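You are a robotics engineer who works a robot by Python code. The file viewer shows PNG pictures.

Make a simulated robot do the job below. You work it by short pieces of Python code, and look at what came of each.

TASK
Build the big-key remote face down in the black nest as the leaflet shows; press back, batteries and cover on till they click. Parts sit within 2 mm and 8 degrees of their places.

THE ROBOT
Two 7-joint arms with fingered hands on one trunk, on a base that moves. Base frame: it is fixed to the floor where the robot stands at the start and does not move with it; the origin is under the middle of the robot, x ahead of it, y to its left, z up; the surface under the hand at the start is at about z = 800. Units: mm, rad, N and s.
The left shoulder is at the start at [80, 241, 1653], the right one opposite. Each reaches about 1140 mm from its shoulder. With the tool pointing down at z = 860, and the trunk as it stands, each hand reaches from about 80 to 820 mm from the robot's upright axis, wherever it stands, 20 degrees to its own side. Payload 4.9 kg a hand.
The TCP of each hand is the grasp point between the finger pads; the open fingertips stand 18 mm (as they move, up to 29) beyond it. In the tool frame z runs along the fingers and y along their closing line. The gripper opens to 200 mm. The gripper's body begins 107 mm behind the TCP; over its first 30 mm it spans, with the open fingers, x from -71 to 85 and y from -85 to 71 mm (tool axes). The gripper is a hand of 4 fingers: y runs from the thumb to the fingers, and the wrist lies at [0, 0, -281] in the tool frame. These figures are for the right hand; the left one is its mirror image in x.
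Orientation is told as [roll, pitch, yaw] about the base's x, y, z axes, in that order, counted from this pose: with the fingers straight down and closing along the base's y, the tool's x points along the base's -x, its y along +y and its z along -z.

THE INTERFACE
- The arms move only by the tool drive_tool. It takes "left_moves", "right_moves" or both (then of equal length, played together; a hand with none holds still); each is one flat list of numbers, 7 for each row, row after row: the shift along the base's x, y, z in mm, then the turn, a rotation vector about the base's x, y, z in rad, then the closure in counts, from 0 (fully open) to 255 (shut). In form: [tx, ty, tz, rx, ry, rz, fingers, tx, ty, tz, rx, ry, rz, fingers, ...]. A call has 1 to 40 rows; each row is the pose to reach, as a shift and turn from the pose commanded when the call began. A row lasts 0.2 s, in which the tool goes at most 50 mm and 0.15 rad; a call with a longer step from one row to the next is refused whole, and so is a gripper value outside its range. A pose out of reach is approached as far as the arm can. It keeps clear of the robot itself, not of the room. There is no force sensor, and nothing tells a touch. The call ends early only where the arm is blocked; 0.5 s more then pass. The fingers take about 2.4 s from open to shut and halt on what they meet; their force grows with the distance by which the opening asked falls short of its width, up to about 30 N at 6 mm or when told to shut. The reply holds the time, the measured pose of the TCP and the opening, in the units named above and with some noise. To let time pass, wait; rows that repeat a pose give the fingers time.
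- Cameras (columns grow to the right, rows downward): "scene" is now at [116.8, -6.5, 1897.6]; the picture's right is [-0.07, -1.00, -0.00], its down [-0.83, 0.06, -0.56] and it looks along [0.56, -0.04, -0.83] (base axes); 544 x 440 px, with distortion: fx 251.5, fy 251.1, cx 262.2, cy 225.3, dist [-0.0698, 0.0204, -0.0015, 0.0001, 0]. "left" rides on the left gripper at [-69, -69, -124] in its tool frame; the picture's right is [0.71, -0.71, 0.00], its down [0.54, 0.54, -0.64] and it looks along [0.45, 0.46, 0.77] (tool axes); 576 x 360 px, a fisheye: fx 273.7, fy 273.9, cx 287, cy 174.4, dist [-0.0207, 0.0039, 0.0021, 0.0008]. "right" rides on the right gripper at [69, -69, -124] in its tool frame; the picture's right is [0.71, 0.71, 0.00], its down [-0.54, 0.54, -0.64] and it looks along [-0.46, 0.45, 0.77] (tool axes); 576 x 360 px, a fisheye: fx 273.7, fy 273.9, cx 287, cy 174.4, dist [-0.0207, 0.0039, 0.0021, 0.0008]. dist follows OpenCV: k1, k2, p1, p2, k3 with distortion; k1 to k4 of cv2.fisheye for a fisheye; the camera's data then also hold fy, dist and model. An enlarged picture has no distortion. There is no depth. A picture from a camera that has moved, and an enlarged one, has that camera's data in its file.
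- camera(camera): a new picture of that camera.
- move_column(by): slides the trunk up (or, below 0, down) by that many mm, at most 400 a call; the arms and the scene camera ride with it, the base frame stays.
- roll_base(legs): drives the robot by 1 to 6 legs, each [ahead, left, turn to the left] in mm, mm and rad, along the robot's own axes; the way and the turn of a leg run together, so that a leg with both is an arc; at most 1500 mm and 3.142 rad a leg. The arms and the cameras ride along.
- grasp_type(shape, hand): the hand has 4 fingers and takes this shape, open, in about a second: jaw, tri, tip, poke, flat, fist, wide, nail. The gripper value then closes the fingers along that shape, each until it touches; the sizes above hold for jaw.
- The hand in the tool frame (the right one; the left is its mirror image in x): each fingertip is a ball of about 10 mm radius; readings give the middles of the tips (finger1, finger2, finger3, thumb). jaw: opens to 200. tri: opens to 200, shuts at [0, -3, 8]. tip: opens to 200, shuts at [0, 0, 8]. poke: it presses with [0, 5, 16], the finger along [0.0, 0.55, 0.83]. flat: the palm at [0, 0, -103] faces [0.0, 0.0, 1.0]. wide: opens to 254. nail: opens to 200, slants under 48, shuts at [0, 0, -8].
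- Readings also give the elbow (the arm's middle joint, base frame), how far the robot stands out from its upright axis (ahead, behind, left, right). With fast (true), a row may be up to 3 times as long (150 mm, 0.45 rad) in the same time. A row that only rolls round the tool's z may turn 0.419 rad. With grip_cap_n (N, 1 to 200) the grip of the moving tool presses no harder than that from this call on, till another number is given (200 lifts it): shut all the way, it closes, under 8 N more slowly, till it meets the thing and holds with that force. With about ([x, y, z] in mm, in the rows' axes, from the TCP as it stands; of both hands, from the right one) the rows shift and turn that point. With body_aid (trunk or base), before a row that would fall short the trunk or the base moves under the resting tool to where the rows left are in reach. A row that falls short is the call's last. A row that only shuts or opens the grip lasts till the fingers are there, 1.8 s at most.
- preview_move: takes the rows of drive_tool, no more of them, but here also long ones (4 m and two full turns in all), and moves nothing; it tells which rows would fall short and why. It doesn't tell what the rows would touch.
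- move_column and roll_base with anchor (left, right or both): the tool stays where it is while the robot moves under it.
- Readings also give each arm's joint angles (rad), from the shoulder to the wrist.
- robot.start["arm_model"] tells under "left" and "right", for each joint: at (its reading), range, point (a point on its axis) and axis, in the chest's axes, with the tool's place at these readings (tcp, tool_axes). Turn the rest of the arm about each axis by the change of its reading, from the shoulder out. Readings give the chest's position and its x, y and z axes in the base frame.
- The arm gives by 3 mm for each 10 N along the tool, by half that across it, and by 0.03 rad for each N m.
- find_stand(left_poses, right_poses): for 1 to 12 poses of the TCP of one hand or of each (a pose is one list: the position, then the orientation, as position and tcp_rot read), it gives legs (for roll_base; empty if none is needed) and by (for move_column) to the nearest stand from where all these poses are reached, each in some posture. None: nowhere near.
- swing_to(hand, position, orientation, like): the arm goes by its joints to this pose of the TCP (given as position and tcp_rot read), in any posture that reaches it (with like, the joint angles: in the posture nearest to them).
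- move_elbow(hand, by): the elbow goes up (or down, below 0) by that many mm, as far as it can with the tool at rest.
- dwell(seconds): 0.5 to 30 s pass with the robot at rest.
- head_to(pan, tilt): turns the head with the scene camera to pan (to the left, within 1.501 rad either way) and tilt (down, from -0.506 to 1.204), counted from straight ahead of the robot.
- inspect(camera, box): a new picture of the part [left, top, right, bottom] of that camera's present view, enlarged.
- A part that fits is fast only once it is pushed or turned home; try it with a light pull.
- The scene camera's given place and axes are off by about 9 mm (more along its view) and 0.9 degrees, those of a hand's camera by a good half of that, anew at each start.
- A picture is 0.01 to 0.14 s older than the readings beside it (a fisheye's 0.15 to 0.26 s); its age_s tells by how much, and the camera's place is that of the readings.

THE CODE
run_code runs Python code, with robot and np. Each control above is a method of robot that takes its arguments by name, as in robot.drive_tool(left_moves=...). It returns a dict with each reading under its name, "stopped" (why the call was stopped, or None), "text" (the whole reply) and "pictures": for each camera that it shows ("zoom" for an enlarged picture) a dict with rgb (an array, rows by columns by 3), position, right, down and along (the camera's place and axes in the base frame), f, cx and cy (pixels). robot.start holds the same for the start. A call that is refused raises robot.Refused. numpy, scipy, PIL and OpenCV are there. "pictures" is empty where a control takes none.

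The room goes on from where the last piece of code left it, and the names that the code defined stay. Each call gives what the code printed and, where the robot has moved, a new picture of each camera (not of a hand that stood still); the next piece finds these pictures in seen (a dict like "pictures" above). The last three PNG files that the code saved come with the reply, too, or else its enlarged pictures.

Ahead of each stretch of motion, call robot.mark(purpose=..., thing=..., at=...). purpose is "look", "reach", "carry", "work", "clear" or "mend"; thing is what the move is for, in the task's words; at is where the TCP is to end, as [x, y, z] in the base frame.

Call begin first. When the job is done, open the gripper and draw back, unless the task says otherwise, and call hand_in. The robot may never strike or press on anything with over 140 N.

Request:
begin()

```text
The code runs in /workdir/runs/start0.
clock: 0.0
left_position: [714.7, 247.2, 1134.5]
left_tcp_rot: [0.0, 0.002, 0.001]
left_gripper_width: 199.9
left_shape: jaw
left_fingertips: [[-109.7, -0.2, 8.2], [-0.3, 110.4, 8.4], [110.0, -0.1, 7.6], [-0.4, -109.8, 8.6]]
left_joint angles: [-0.232, 0.49, 0.339, 1.559, -0.175, -2.016, 1.426]
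left_elbow: [322.6, 195.8, 1274.5]
right_position: [671.5, -318.8, 1088.3]
right_tcp_rot: [0.0, 0.001, 0.0]
right_gripper_width: 199.8
right_shape: jaw
right_fingertips: [[109.3, 0.0, 8.9], [0.2, 109.7, 8.0], [-109.2, -0.6, 8.1], [-0.2, -109.4, 8.3]]
right_joint angles: [0.183, 0.358, -0.068, 1.614, 0.026, -1.967, -1.681]
right_elbow: [273.1, -272.7, 1248.8]
trunk travel left (down, up): [-671.0, 169.0]
robot x, y, heading: [-2.3, -2.4, 0.003]
stands out: [835.0, 300.0, 367.0, 439.0]
chest position: [6.7, -0.5, 1653.2]
chest axes: [[1.0, 0.0, -0.0045], [0.0, 1.0, 0.0004], [0.0045, -0.0004, 1.0]]
head pan, tilt: [-0.073, 0.972]
at 0 s; pictures: scene, right, left
```

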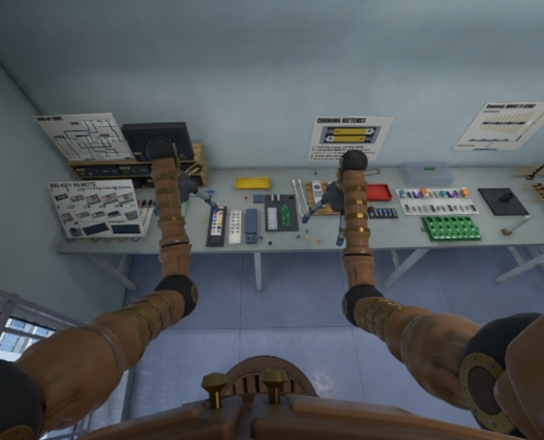

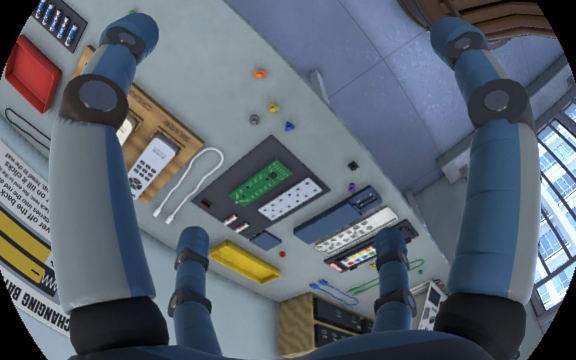

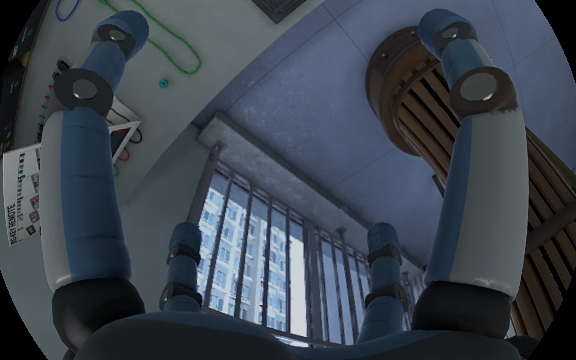

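```python
r=robot.inspect(camera="scene", box=[45,172,155,245])
print(r['text'])
r2=robot.inspect(camera="scene", box=[198,185,308,255])
print({k:v for k,v in r2['pictures']['zoom'].items() if k!='rgb'}, r2['pictures']['zoom']['rgb'].shape)
print(robot.start.keys())
print(robot.start['arm_model'])
```

```text
4.58 times; it has an f, cx and cy of its own
{'position': array([ 116.8,   -6.5, 1897.6]), 'right': array([-7.310e-02, -9.973e-01, -1.000e-04]), 'down': array([-0.8268,  0.0606, -0.5592]), 'along': array([ 0.5577, -0.0408, -0.829 ]), 'f': 1237.7, 'cx': 317.8, 'cy': 246.9, 'age_s': 0.041} (442, 544, 3)
dict_keys(['stopped', 'text', 'clock', 'left_position', 'left_tcp_rot', 'left_gripper_width', 'left_shape', 'left_fingertips', 'left_joint angles', 'left_elbow', 'right_position', 'right_tcp_rot', 'right_gripper_width', 'right_shape', 'right_fingertips', 'right_joint angles', 'right_elbow', 'trunk travel left (down, up)', 'robot x, y, heading', 'stands out', 'chest position', 'chest axes', 'head pan, tilt', 'pictures', 'arm_model'])
{'left': {'at': [-0.23178, 0.49079, 0.3379, 1.55875, -0.17383, -2.01638, 1.42593], 'range': [[-1.8675, 1.8675], [-1.15192, 2.16421], [-2.56563, 2.56563], [0.03491, 2.56563], [-2.86234, 2.86234], [-2.00713, 2.00713], [-3.00197, 3.00197]], 'point': [[72.1, 241.6, 110.7], [72.6, 241.6, 0.4], [134.6, 227.0, -117.7], [316.1, 198.5, -374.5], [452.3, 211.1, -353.3], [702.0, 247.7, -230.3], [702.5, 247.7, -300.3]], 'axis': [[-0.0045, 0.0004, 1.0], [-0.2298, -0.9732, -0.0006], [-0.4627, 0.1087, 0.8798], [0.0671, -0.9853, 0.157], [-0.8895, -0.1303, -0.438], [0.1443, -0.9895, 0.0015], [-0.0079, 0.0004, 1.0]], 'slides': [False, False, False, False, False, False, False], 'tcp': [704.2, 247.6, -511.0], 'tool_axes': [[-1.0, 0.0, -0.0079], [0.0, 1.0, -0.0004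], [0.0079, -0.0004, -1.0]]}, 'right': {'at': [0.18309, 0.35727, -0.06789, 1.61408, 0.02618, -1.96699, -1.68005], 'range': [[-1.8675, 1.8675], [-1.15192, 2.16421], [-2.56563, 2.56563], [0.03491, 2.56563], [-2.86234, 2.86234], [-2.00713, 2.00713], [-3.00197, 3.00197]], 'point': [[72.1, -240.2, 110.9], [72.6, -240.3, 0.6], [119.3, -248.9, -124.9], [266.7, -273.2, -403.1], [403.5, -289.3, -389.2], [660.0, -317.5, -278.8], [660.6, -317.5, -348.8]], 'axis': [[0.0045, -0.0004, -1.0], [-0.182, -0.9833, -0.0004], [0.3481, -0.064, -0.9353], [-0.1192, -0.9926, 0.0236], [0.9139, -0.1004, 0.3932], [-0.1091, -0.994, -0.0004], [0.0079, -0.0005, -1.0]], 'slides': [False, False, False, False, False, False, False], 'tcp': [662.3, -317.6, -559.5], 'tool_axes': [[-1.0, 0.0, -0.0079], [0.0, 1.0, -0.0005], [0.0079, -0.0005, -1.0]]}}
at 0 s; pictures: 002_zoom.png, 003_zoom.png
```

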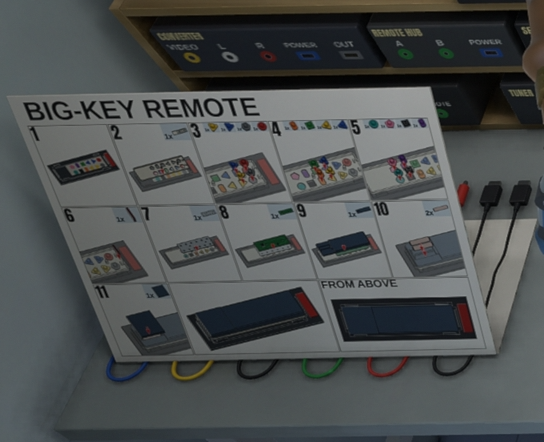

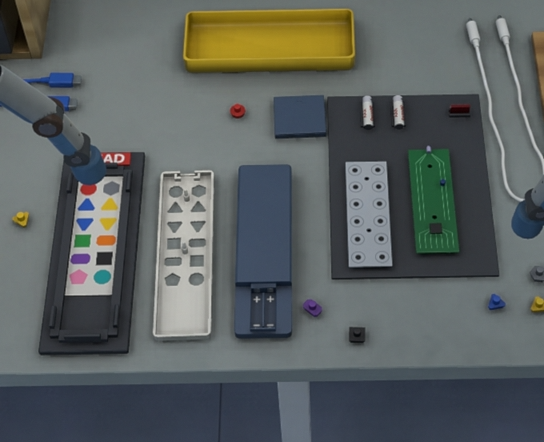

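```python
from PIL import Image
import cv2
def zoom(cam,box,name=None,up=2):
    r=robot.inspect(camera=cam, box=list(box))
    p=r['pictures']['zoom']
    if name:
        im=Image.fromarray(p['rgb']); im=im.resize((im.width*up,im.height*up),Image.LANCZOS); im.save(name)
    return p
a=zoom('scene',[45,180,100,225],'a.png')
b=zoom('scene',[85,180,145,225],'b.png')
c=zoom('scene',[60,205,150,250],'c.png')
print(a['f'],b['f'],c['f'])
```

```text
2260.0 2129.2 1411.7
at 0 s; pictures: a.png, b.png, c.png
```

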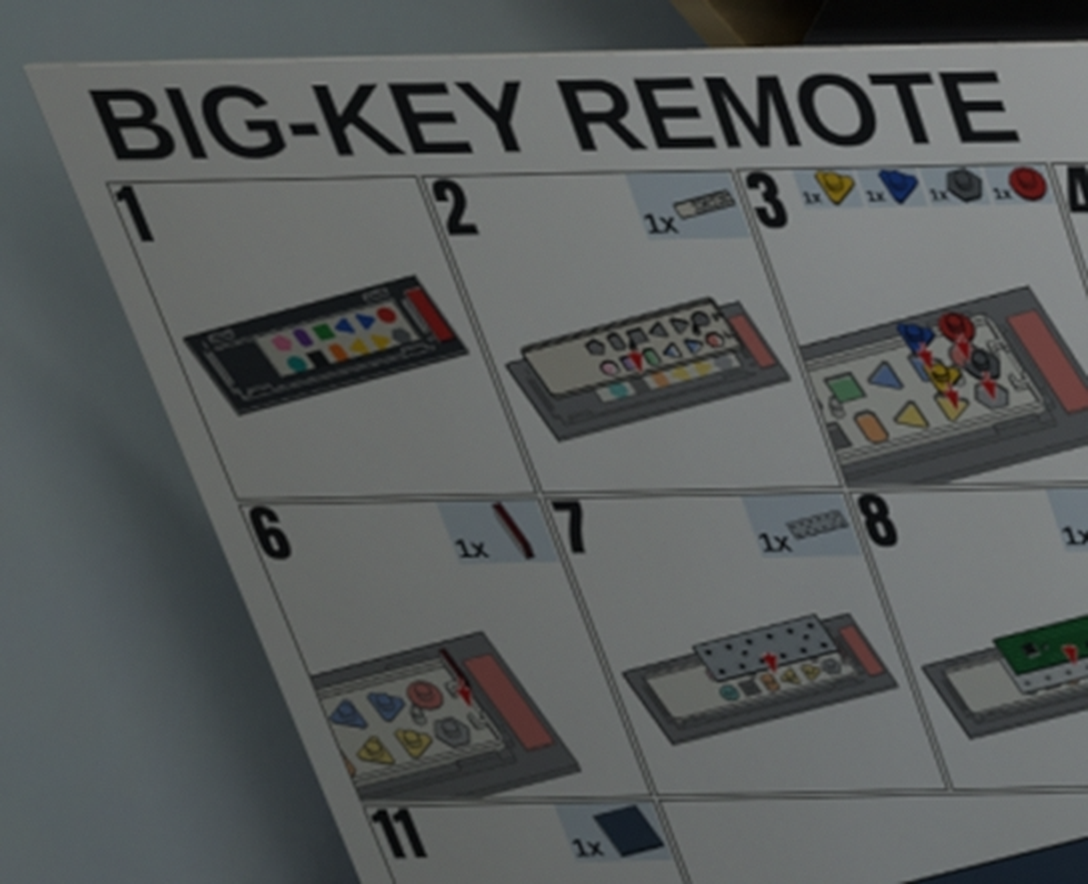

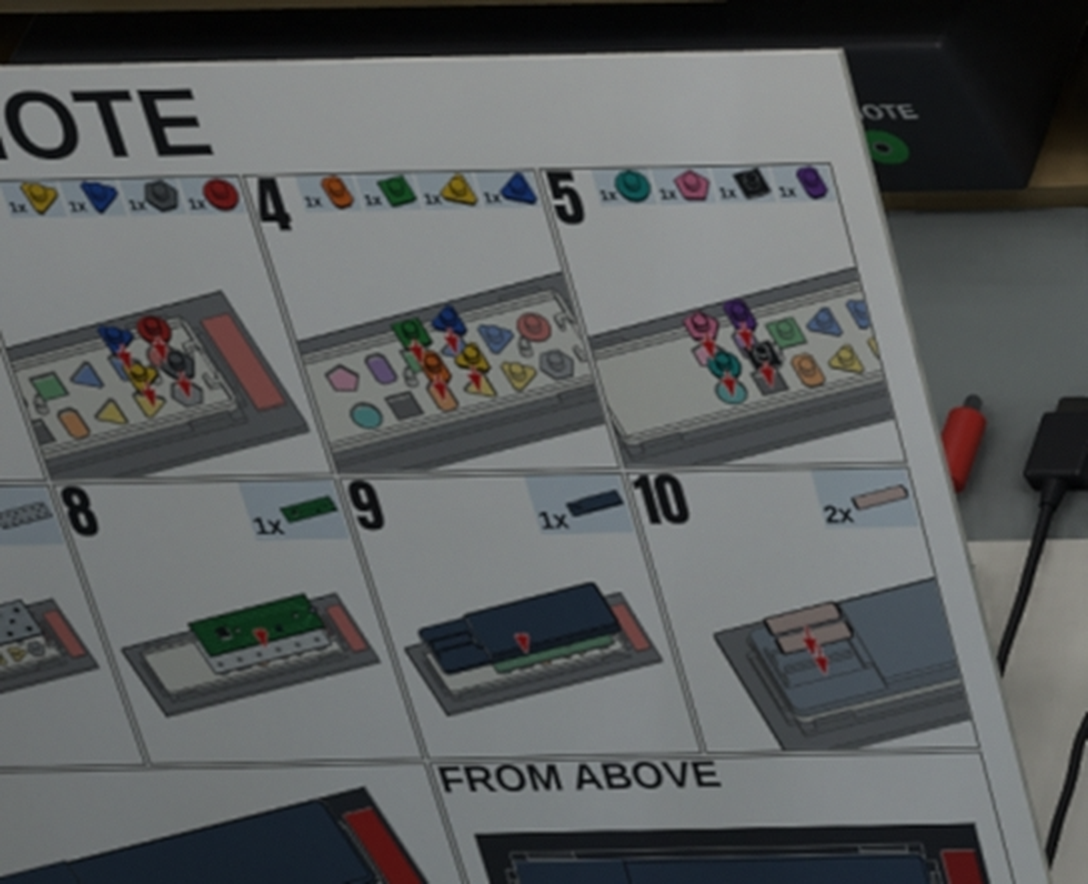

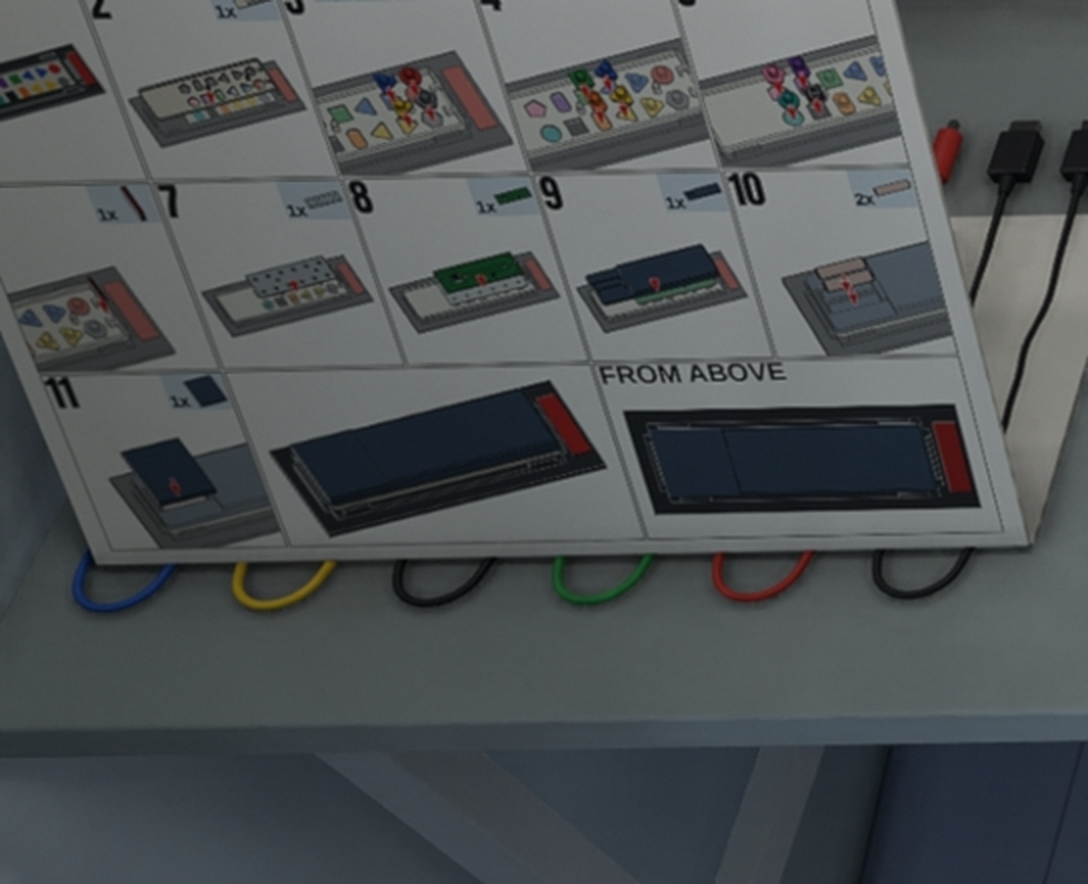

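```python
a=zoom('scene',[195,195,265,255],'a.png')
b=zoom('scene',[255,190,335,255],'b.png')
c=zoom('scene',[130,160,240,255],'c.png')
```

```text
at 0 s; pictures: a.png, b.png, c.png
```

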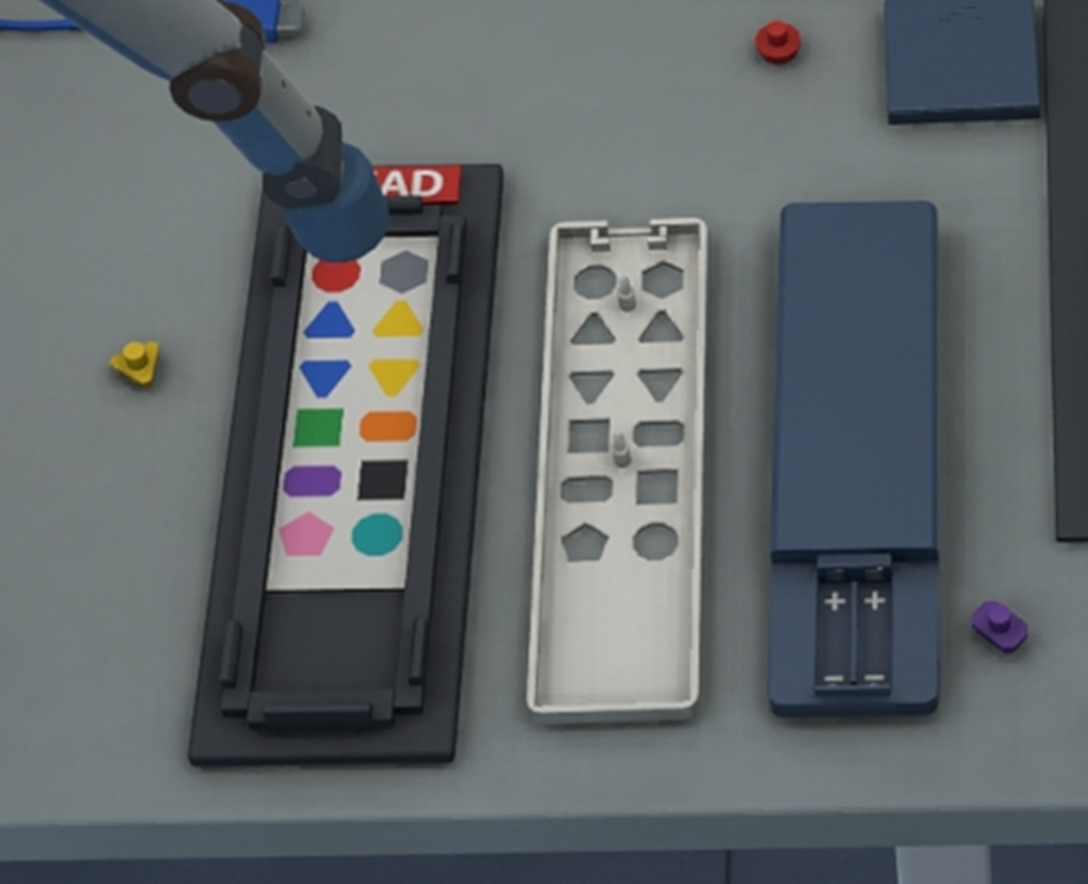

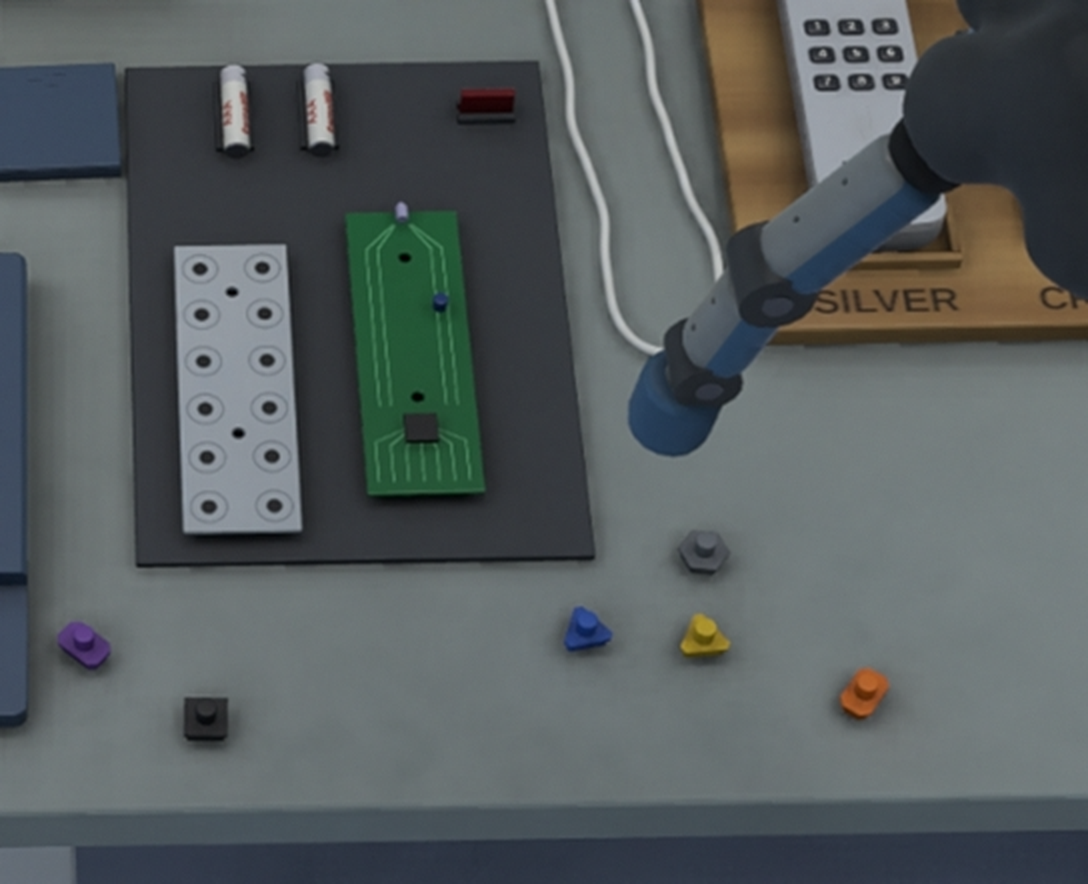

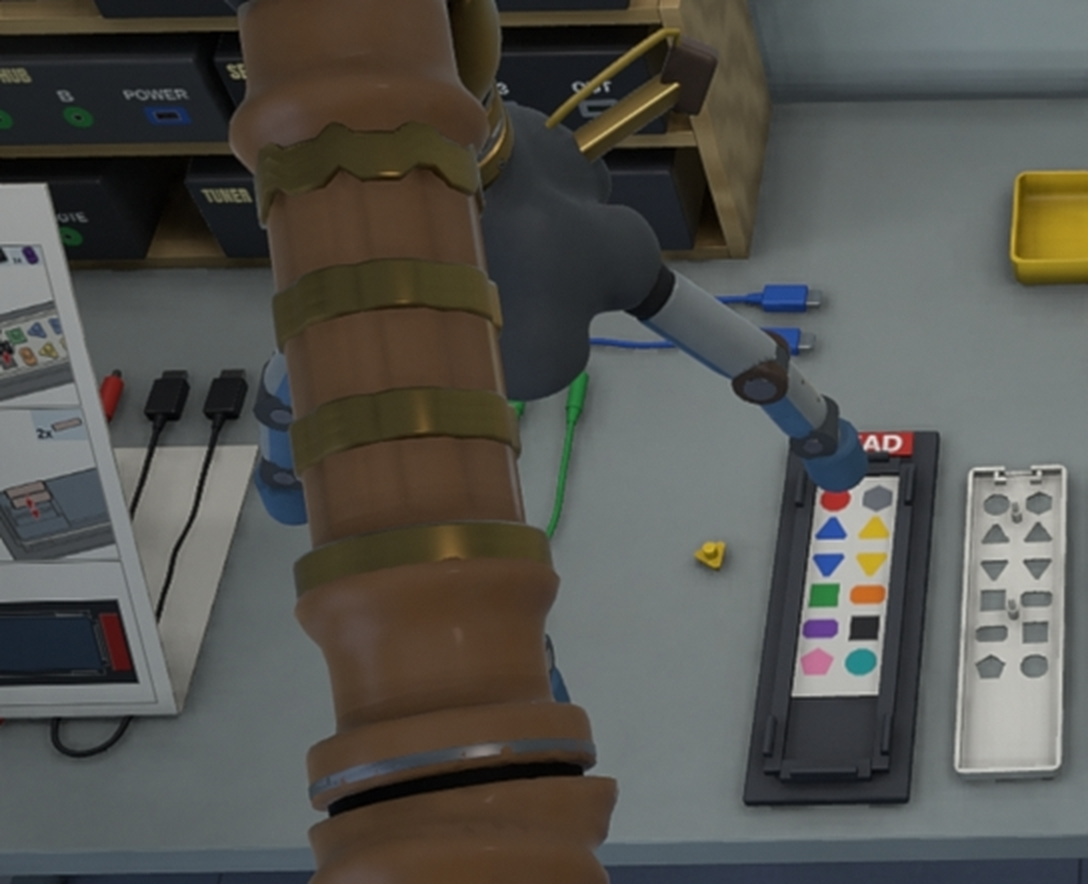

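```python
a=zoom('scene',[290,170,400,255],'a.png')
b=zoom('scene',[300,105,400,175],'b.png')
c=zoom('scene',[380,160,544,260],'c.png')
```

```text
at 0 s; pictures: a.png, b.png, c.png
```

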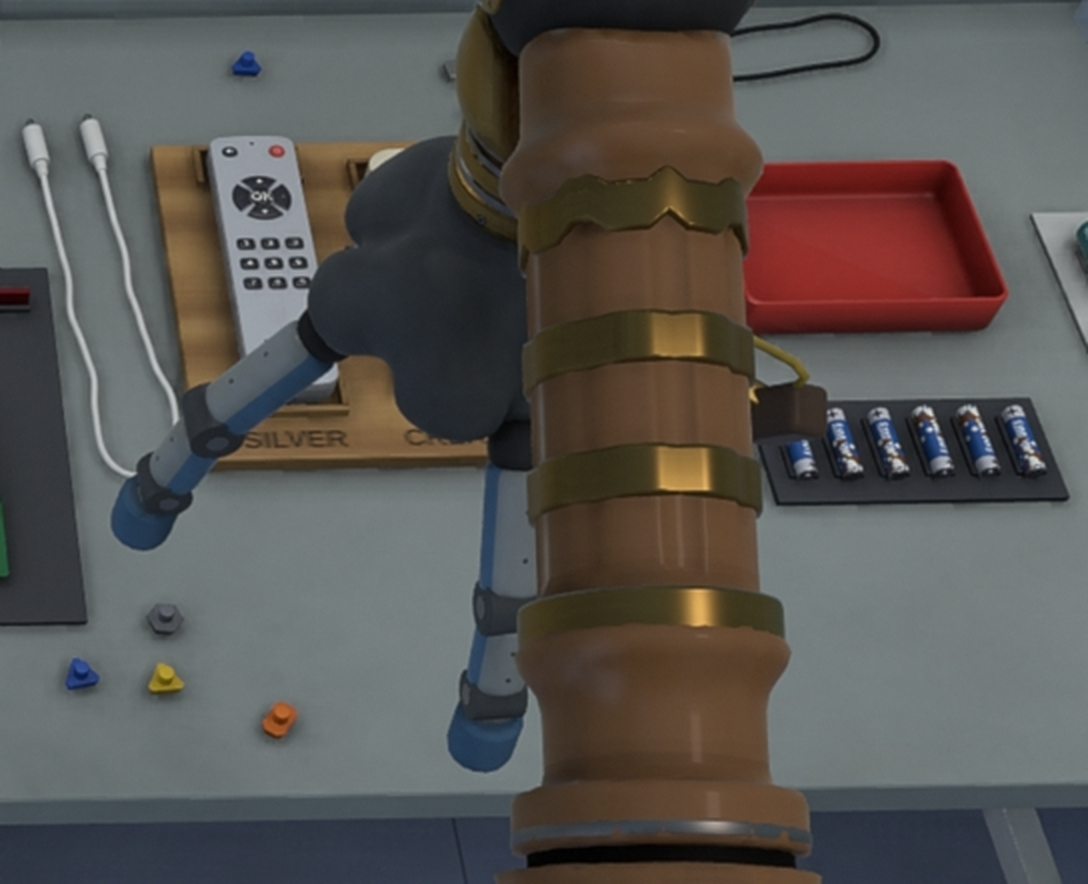

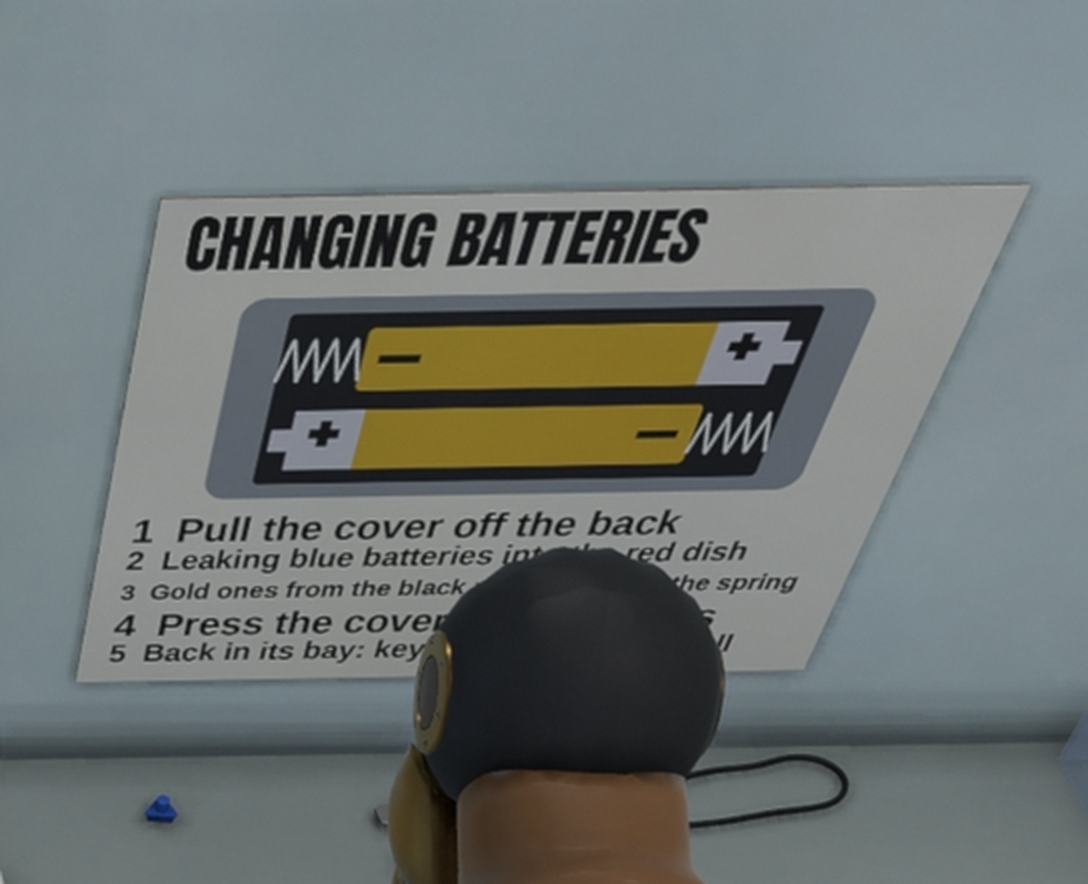

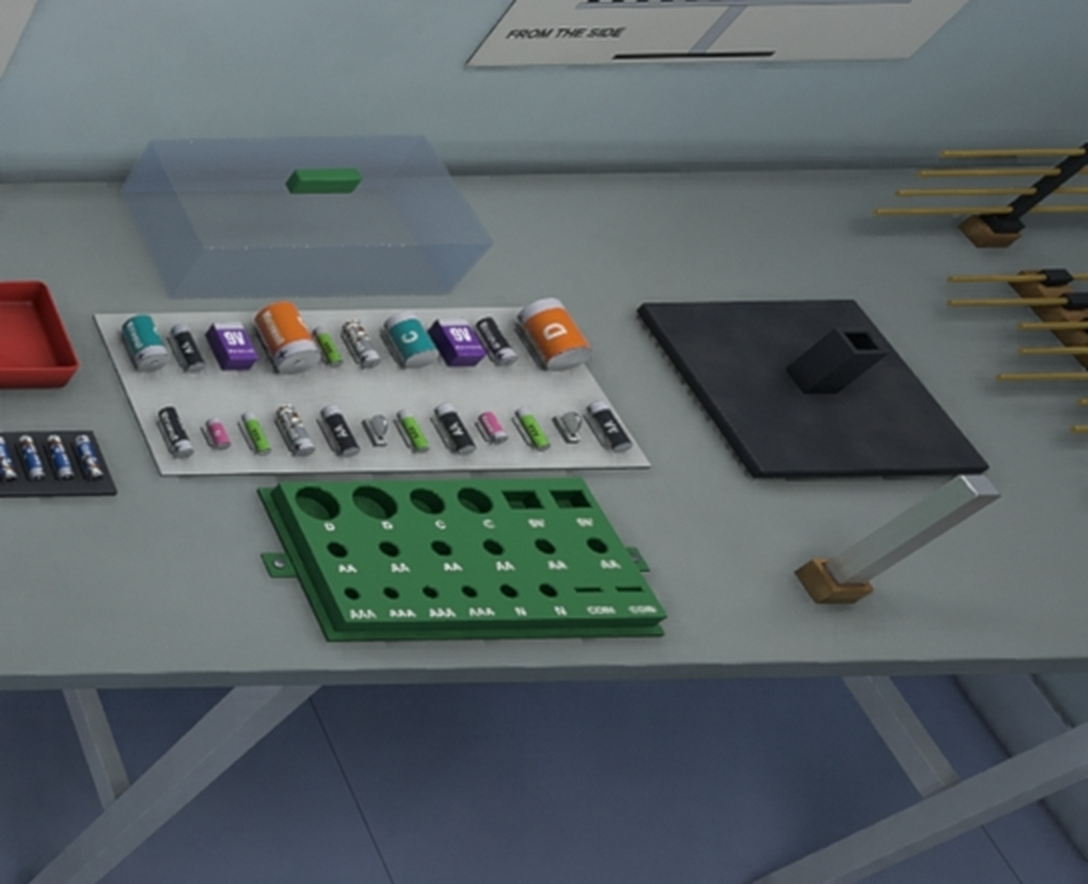

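```python
a=zoom('right',[60,0,330,170],'a.png')
b=zoom('left',[60,0,300,170],'b.png')
c=zoom('right',[270,180,470,340],'c.png')
```

```text
at 0 s; pictures: a.png, b.png, c.png
```

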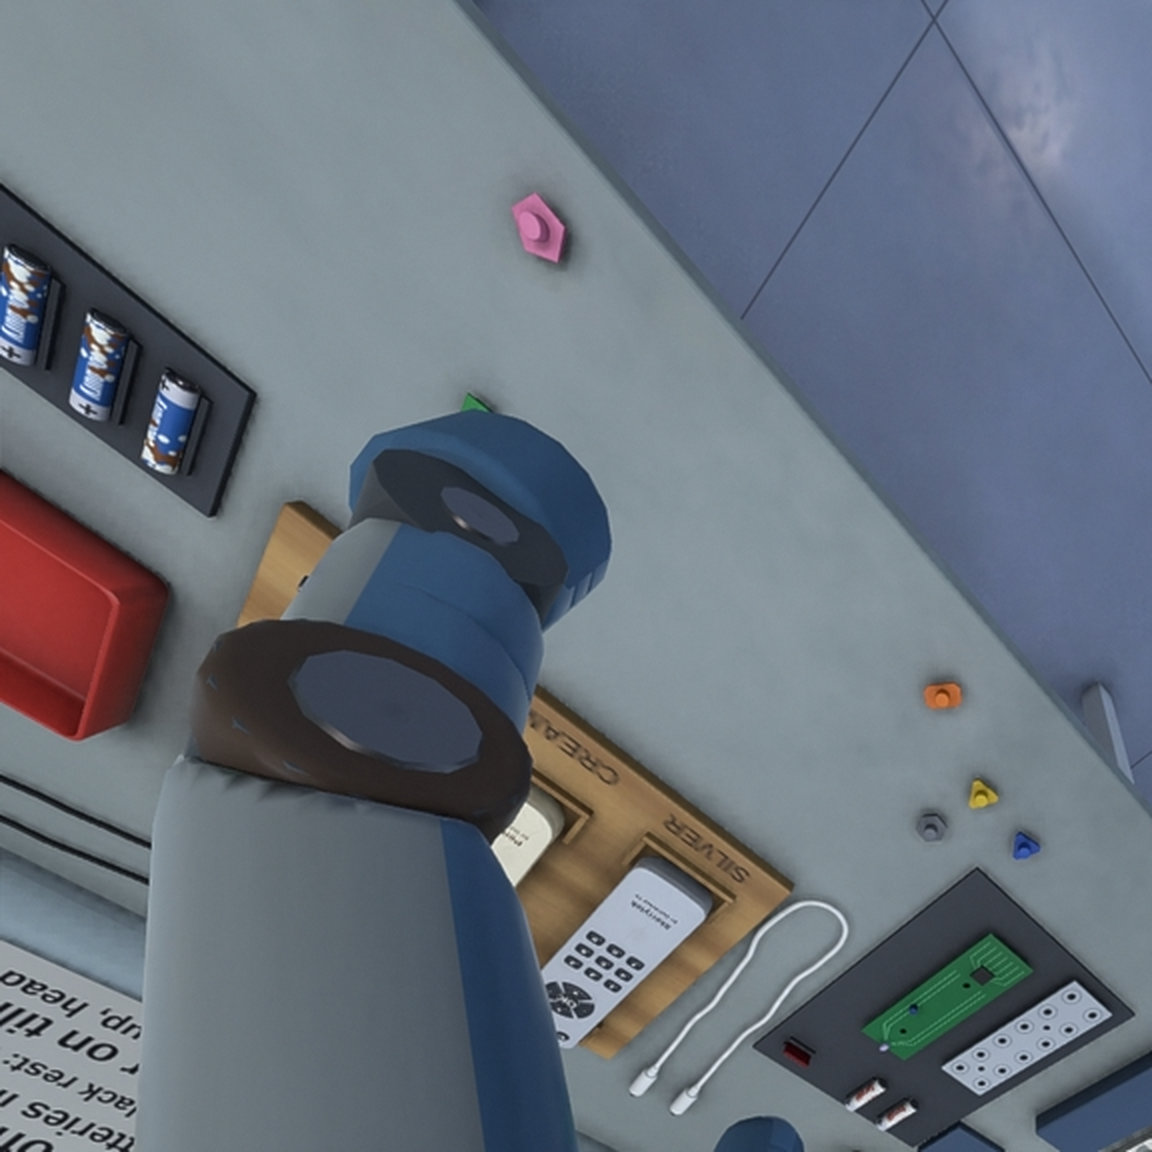

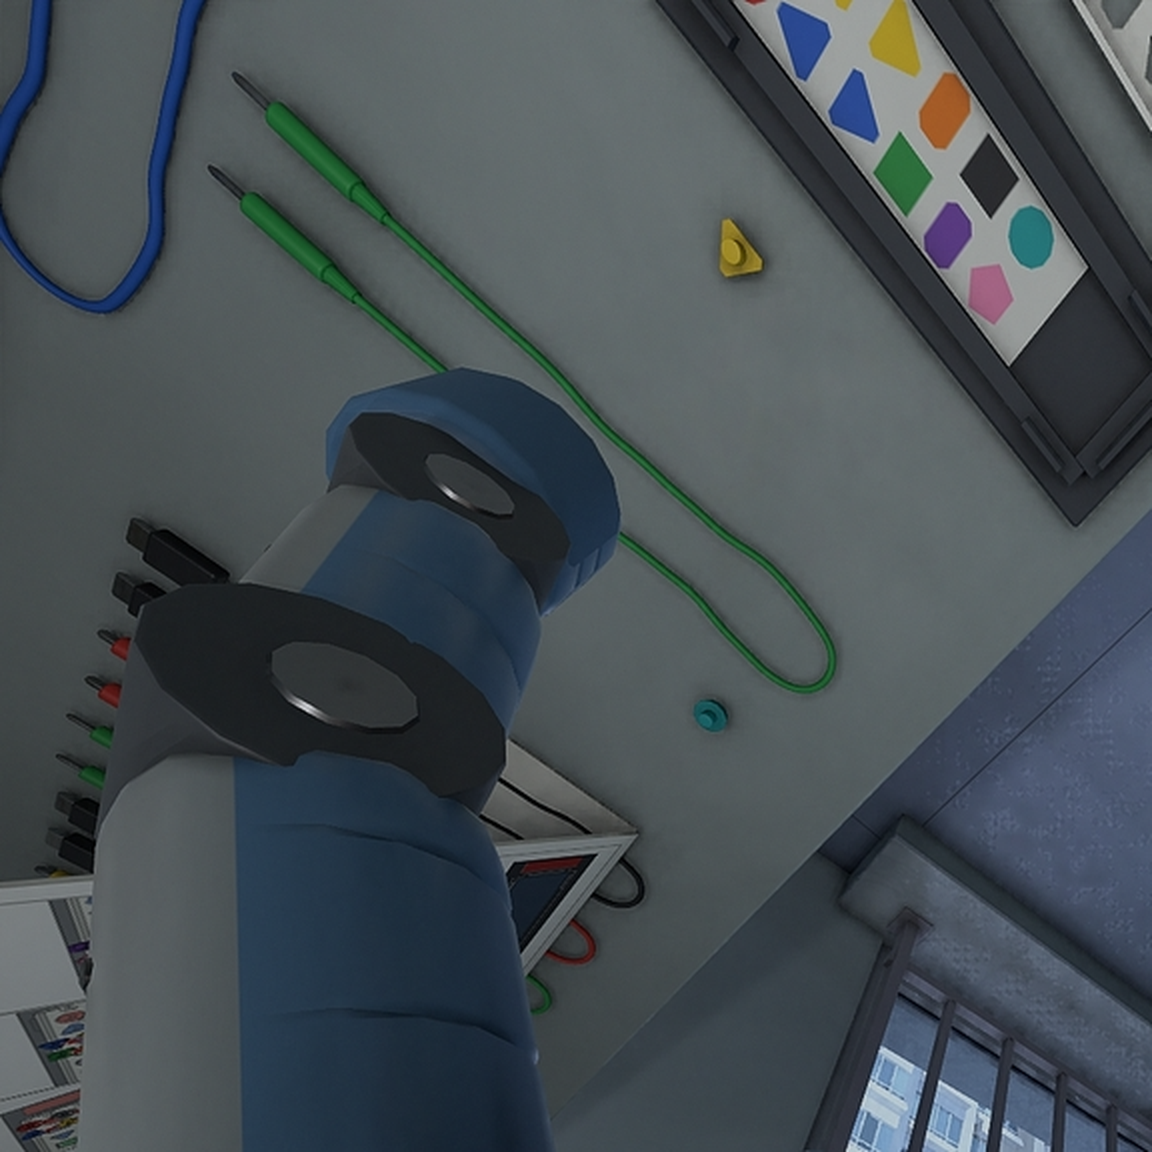

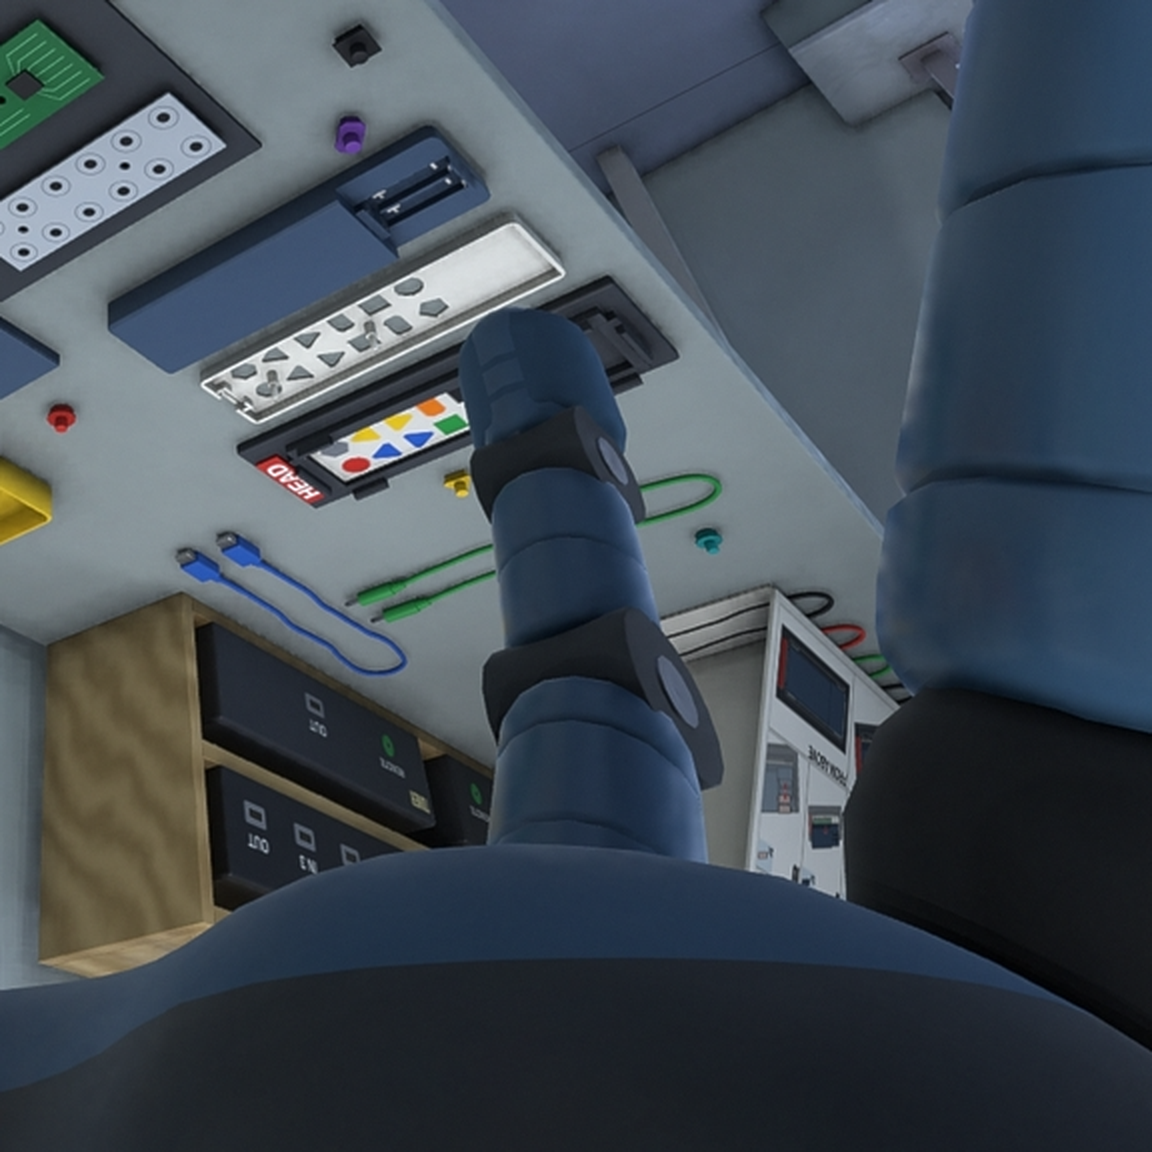

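```python
import pickle, os
from scipy.spatial.transform import Rotation as Rot
np.set_printoptions(precision=2, suppress=True, linewidth=160)
r=robot.inspect(camera='right', box=[200,100,320,220])
print({k:(v if k!='pictures' else None) for k,v in r.items()})
p=r['pictures']['zoom']; print({k:v for k,v in p.items() if k!='rgb'})
r=robot.camera(camera='right')
print({k:(v if k!='pictures' else None) for k,v in r.items()})
p=r['pictures']['right']; print({k:v for k,v in p.items() if k!='rgb'})
p=robot.start['pictures']['scene']; print({k:v for k,v in p.items() if k!='rgb'})
print([m for m in dir(robot) if not m.startswith('_')])
print(os.getcwd(), os.listdir('.'))
```

```text
{'stopped': None, 'text': '4.53 times; it has an f, cx and cy of its own', '4.53 times; it has an f, cx and cy of its own': '', 'pictures': None}
{'position': array([ 604.2, -387. , 1210.5]), 'right': array([-0.71,  0.71, -0.  ]), 'down': array([0.54, 0.54, 0.64]), 'along': array([ 0.46,  0.45, -0.77]), 'f': 1240.9, 'cx': 420.9, 'cy': 359.4, 'age_s': 0.184}
{'stopped': None, 'text': 'taken', 'taken': '', 'pictures': None}
{'position': array([ 604.2, -387. , 1210.5]), 'right': array([-0.71,  0.71, -0.  ]), 'down': array([0.54, 0.54, 0.64]), 'along': array([ 0.46,  0.45, -0.77]), 'f': 273.7, 'cx': 287.0, 'cy': 174.4, 'fy': 273.9, 'dist': array([-0.02,  0.  ,  0.  ,  0.  ]), 'model': 'fisheye', 'age_s': 0.184}
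{'position': array([ 116.8,   -6.5, 1897.6]), 'right': array([-0.07, -1.  , -0.  ]), 'down': array([-0.83,  0.06, -0.56]), 'along': array([ 0.56, -0.04, -0.83]), 'f': 251.5, 'cx': 262.2, 'cy': 225.3, 'fy': 251.1, 'dist': array([-0.07,  0.02, -0.  ,  0.  ,  0.  ]), 'model': 'radial', 'age_s': 0.041}
['Refused', 'start']
/workdir/runs/start0 ['now.json', '.link', '.new', 'a.png', '.mark', 'c.png', '.shown', 'printed.txt', 'pics', 'b.png']
at 0 s; pictures: 016_zoom.png
```

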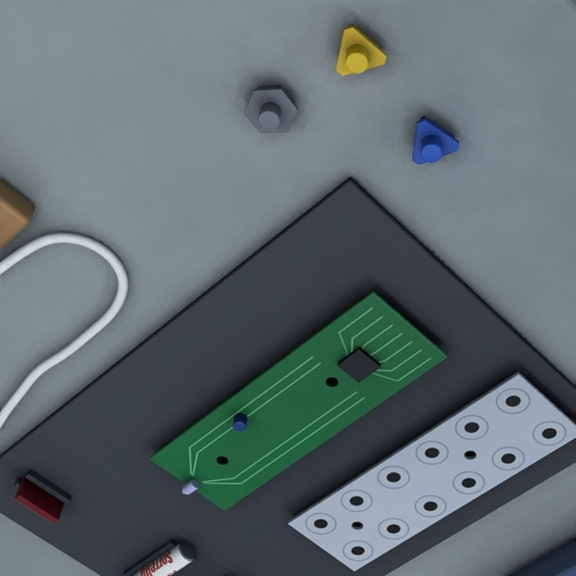

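```python
lib = r'''
import numpy as np, cv2, pickle
from PIL import Image, ImageDraw
from scipy.spatial.transform import Rotation as Rot
R0=np.diag([-1.,1.,-1.])
def rpy2R(rpy):
    return Rot.from_euler('xyz',rpy).as_matrix()@R0
def camR(p):
    M=np.array([p['right'],p['down'],p['along']]).T
    u,s,vt=np.linalg.svd(M); return u@vt
def proj(p,X):
    X=np.atleast_2d(np.array(X,float)); c=(X-p['position'])@camR(p)
    x=c[:,0]/c[:,2]; y=c[:,1]/c[:,2]
    if 'dist' in p and p.get('model')=='fisheye':
        r=np.hypot(c[:,0],c[:,1]); th=np.arctan2(r,c[:,2]); k=p['dist']
        td=th*(1+k[0]*th**2+k[1]*th**4+k[2]*th**6+k[3]*th**8)
        x=c[:,0]/r*td; y=c[:,1]/r*td
    elif 'dist' in p:
        k1,k2,p1,p2,k3=p['dist']; r2=x*x+y*y; g=1+k1*r2+k2*r2**2+k3*r2**3
        x,y=x*g+2*p1*x*y+p2*(r2+2*x*x), y*g+p1*(r2+2*y*y)+2*p2*x*y
    return np.stack([p['f']*x+p['cx'],p.get('fy',p['f'])*y+p['cy']],1)
def ray(p,uv):
    uv=np.atleast_2d(np.array(uv,float))
    d=np.stack([(uv[:,0]-p['cx'])/p['f'],(uv[:,1]-p['cy'])/p['f'],np.ones(len(uv))],1)@camR(p).T
    return d/np.linalg.norm(d,axis=1)[:,None]
def onz(p,uv,z):
    d=ray(p,uv); t=(z-p['position'][2])/d[:,2]
    return p['position']+d*t[:,None]
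def tri(obs):
    A=np.zeros((3,3)); b=np.zeros(3)
    for p,uv in obs:
        d=ray(p,uv)[0]; M=np.eye(3)-np.outer(d,d); A+=M; b+=M@p['position']
    X=np.linalg.solve(A,b)
    return X,[float(np.linalg.norm(np.cross(ray(p,uv)[0],X-p['position']))) for p,uv in obs]
def ortho(p,z,xr,yr,s=4):
    # picture up = +x, picture right = -y
    xs=xr[1]-(np.arange(int((xr[1]-xr[0])*s))+.5)/s; ys=yr[1]-(np.arange(int((yr[1]-yr[0])*s))+.5)/s
    Y,X=np.meshgrid(ys,xs); P=np.stack([X.ravel(),Y.ravel(),np.full(X.size,z)],1)
    uv=proj(p,P).astype(np.float32)
    return cv2.remap(p['rgb'],uv[:,0].reshape(X.shape),uv[:,1].reshape(X.shape),cv2.INTER_CUBIC)
def grid(im,xr,yr,s,step=10,lab=20):
    I=Image.fromarray(im); d=ImageDraw.Draw(I,'RGBA')
    for x in np.arange(np.ceil(xr[0]/step)*step,xr[1],step):
        v=(xr[1]-x)*s-.5; d.line([0,v,I.width,v],fill=(255,255,0,60 if x%lab else 110))
        if x%lab==0: d.text((2,v-11),'%d'%x,fill=(255,255,0,255))
    for y in np.arange(np.ceil(yr[0]/step)*step,yr[1],step):
        u=(yr[1]-y)*s-.5; d.line([u,0,u,I.height],fill=(255,255,0,60 if y%lab else 110))
        if y%lab==0: d.text((u+2,2),'%d'%y,fill=(255,255,0,255))
    return np.array(I)
def save(im,name,up=1,gamma=1.0):
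    if gamma!=1: im=(255*(im/255.)**gamma).astype(np.uint8)
    I=Image.fromarray(im)
    if up!=1: I=I.resize((int(I.width*up),int(I.height*up)),Image.LANCZOS)
    I.save(name)
'''
open('lib.py','w').write(lib); exec(lib)
PICS={}
def zoom_at(cam,X,half=None,key=None):
    p0=robot.camera(camera=cam)['pictures'][cam]
    u,v=proj(p0,X)[0]
    H,W=p0['rgb'].shape[:2]
    if half is None: half=45
    hv=half*H/W if cam=='scene' else half
    box=[max(0,u-half),max(0,v-hv),min(W,u+half),min(H,v+hv)]
    p=robot.inspect(camera=cam,box=[int(round(b)) for b in box])['pictures']['zoom']
    p['cam']=cam
    if key: PICS[key]=p
    return p
for k,b in dict(s0a=[195,190,285,262],s0b=[250,185,340,257],s0c=[280,160,370,232]).items():
    PICS[k]=robot.inspect(camera='scene',box=b)['pictures']['zoom']; PICS[k]['cam']='scene'
for k,b in dict(r0a=[220,55,316,151],r0b=[225,140,325,240],r0c=[300,150,400,250],r0d=[320,200,430,300],r0e=[180,170,290,280],r0f=[100,0,190,60]).items():
    PICS[k]=robot.inspect(camera='right',box=b)['pictures']['zoom']; PICS[k]['cam']='right'
for k,b in dict(l0a=[60,0,300,170],l0b=[130,0,230,100]).items():
    PICS[k]=robot.inspect(camera='left',box=b)['pictures']['zoom']; PICS[k]['cam']='left'
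for k,p in PICS.items(): print(k,p['f'],p['cx'],p['cy'],p['rgb'].shape)
print(repr(PICS['r0a']['right'].tolist()))
save(PICS['s0b']['rgb'],'a.png',2); save(PICS['r0b']['rgb'],'b.png',2); save(PICS['r0c']['rgb'],'c.png',2)
```

```text
s0a 1511.0 406.7 216.1 (442, 544, 3)
s0b 1509.6 73.2 246.5 (442, 544, 3)
s0c 1490.6 -105.5 396.9 (442, 544, 3)
r0a 1465.0 401.4 701.8 (576, 576, 3)
r0b 1523.0 358.8 195.8 (576, 576, 3)
r0c 1421.4 -68.2 140.2 (576, 576, 3)
r0d 1122.9 -136.8 -77.8 (576, 576, 3)
r0e 1279.6 561.0 21.7 (576, 576, 3)
r0f 931.7 946.2 946.9 (576, 576, 3)
l0a 391.1 554.1 503.6 (576, 576, 3)
l0b 971.9 777.0 851.4 (576, 576, 3)
[-0.7074, 0.7068, -0.0007]
at 0 s; pictures: a.png, b.png, c.png
```

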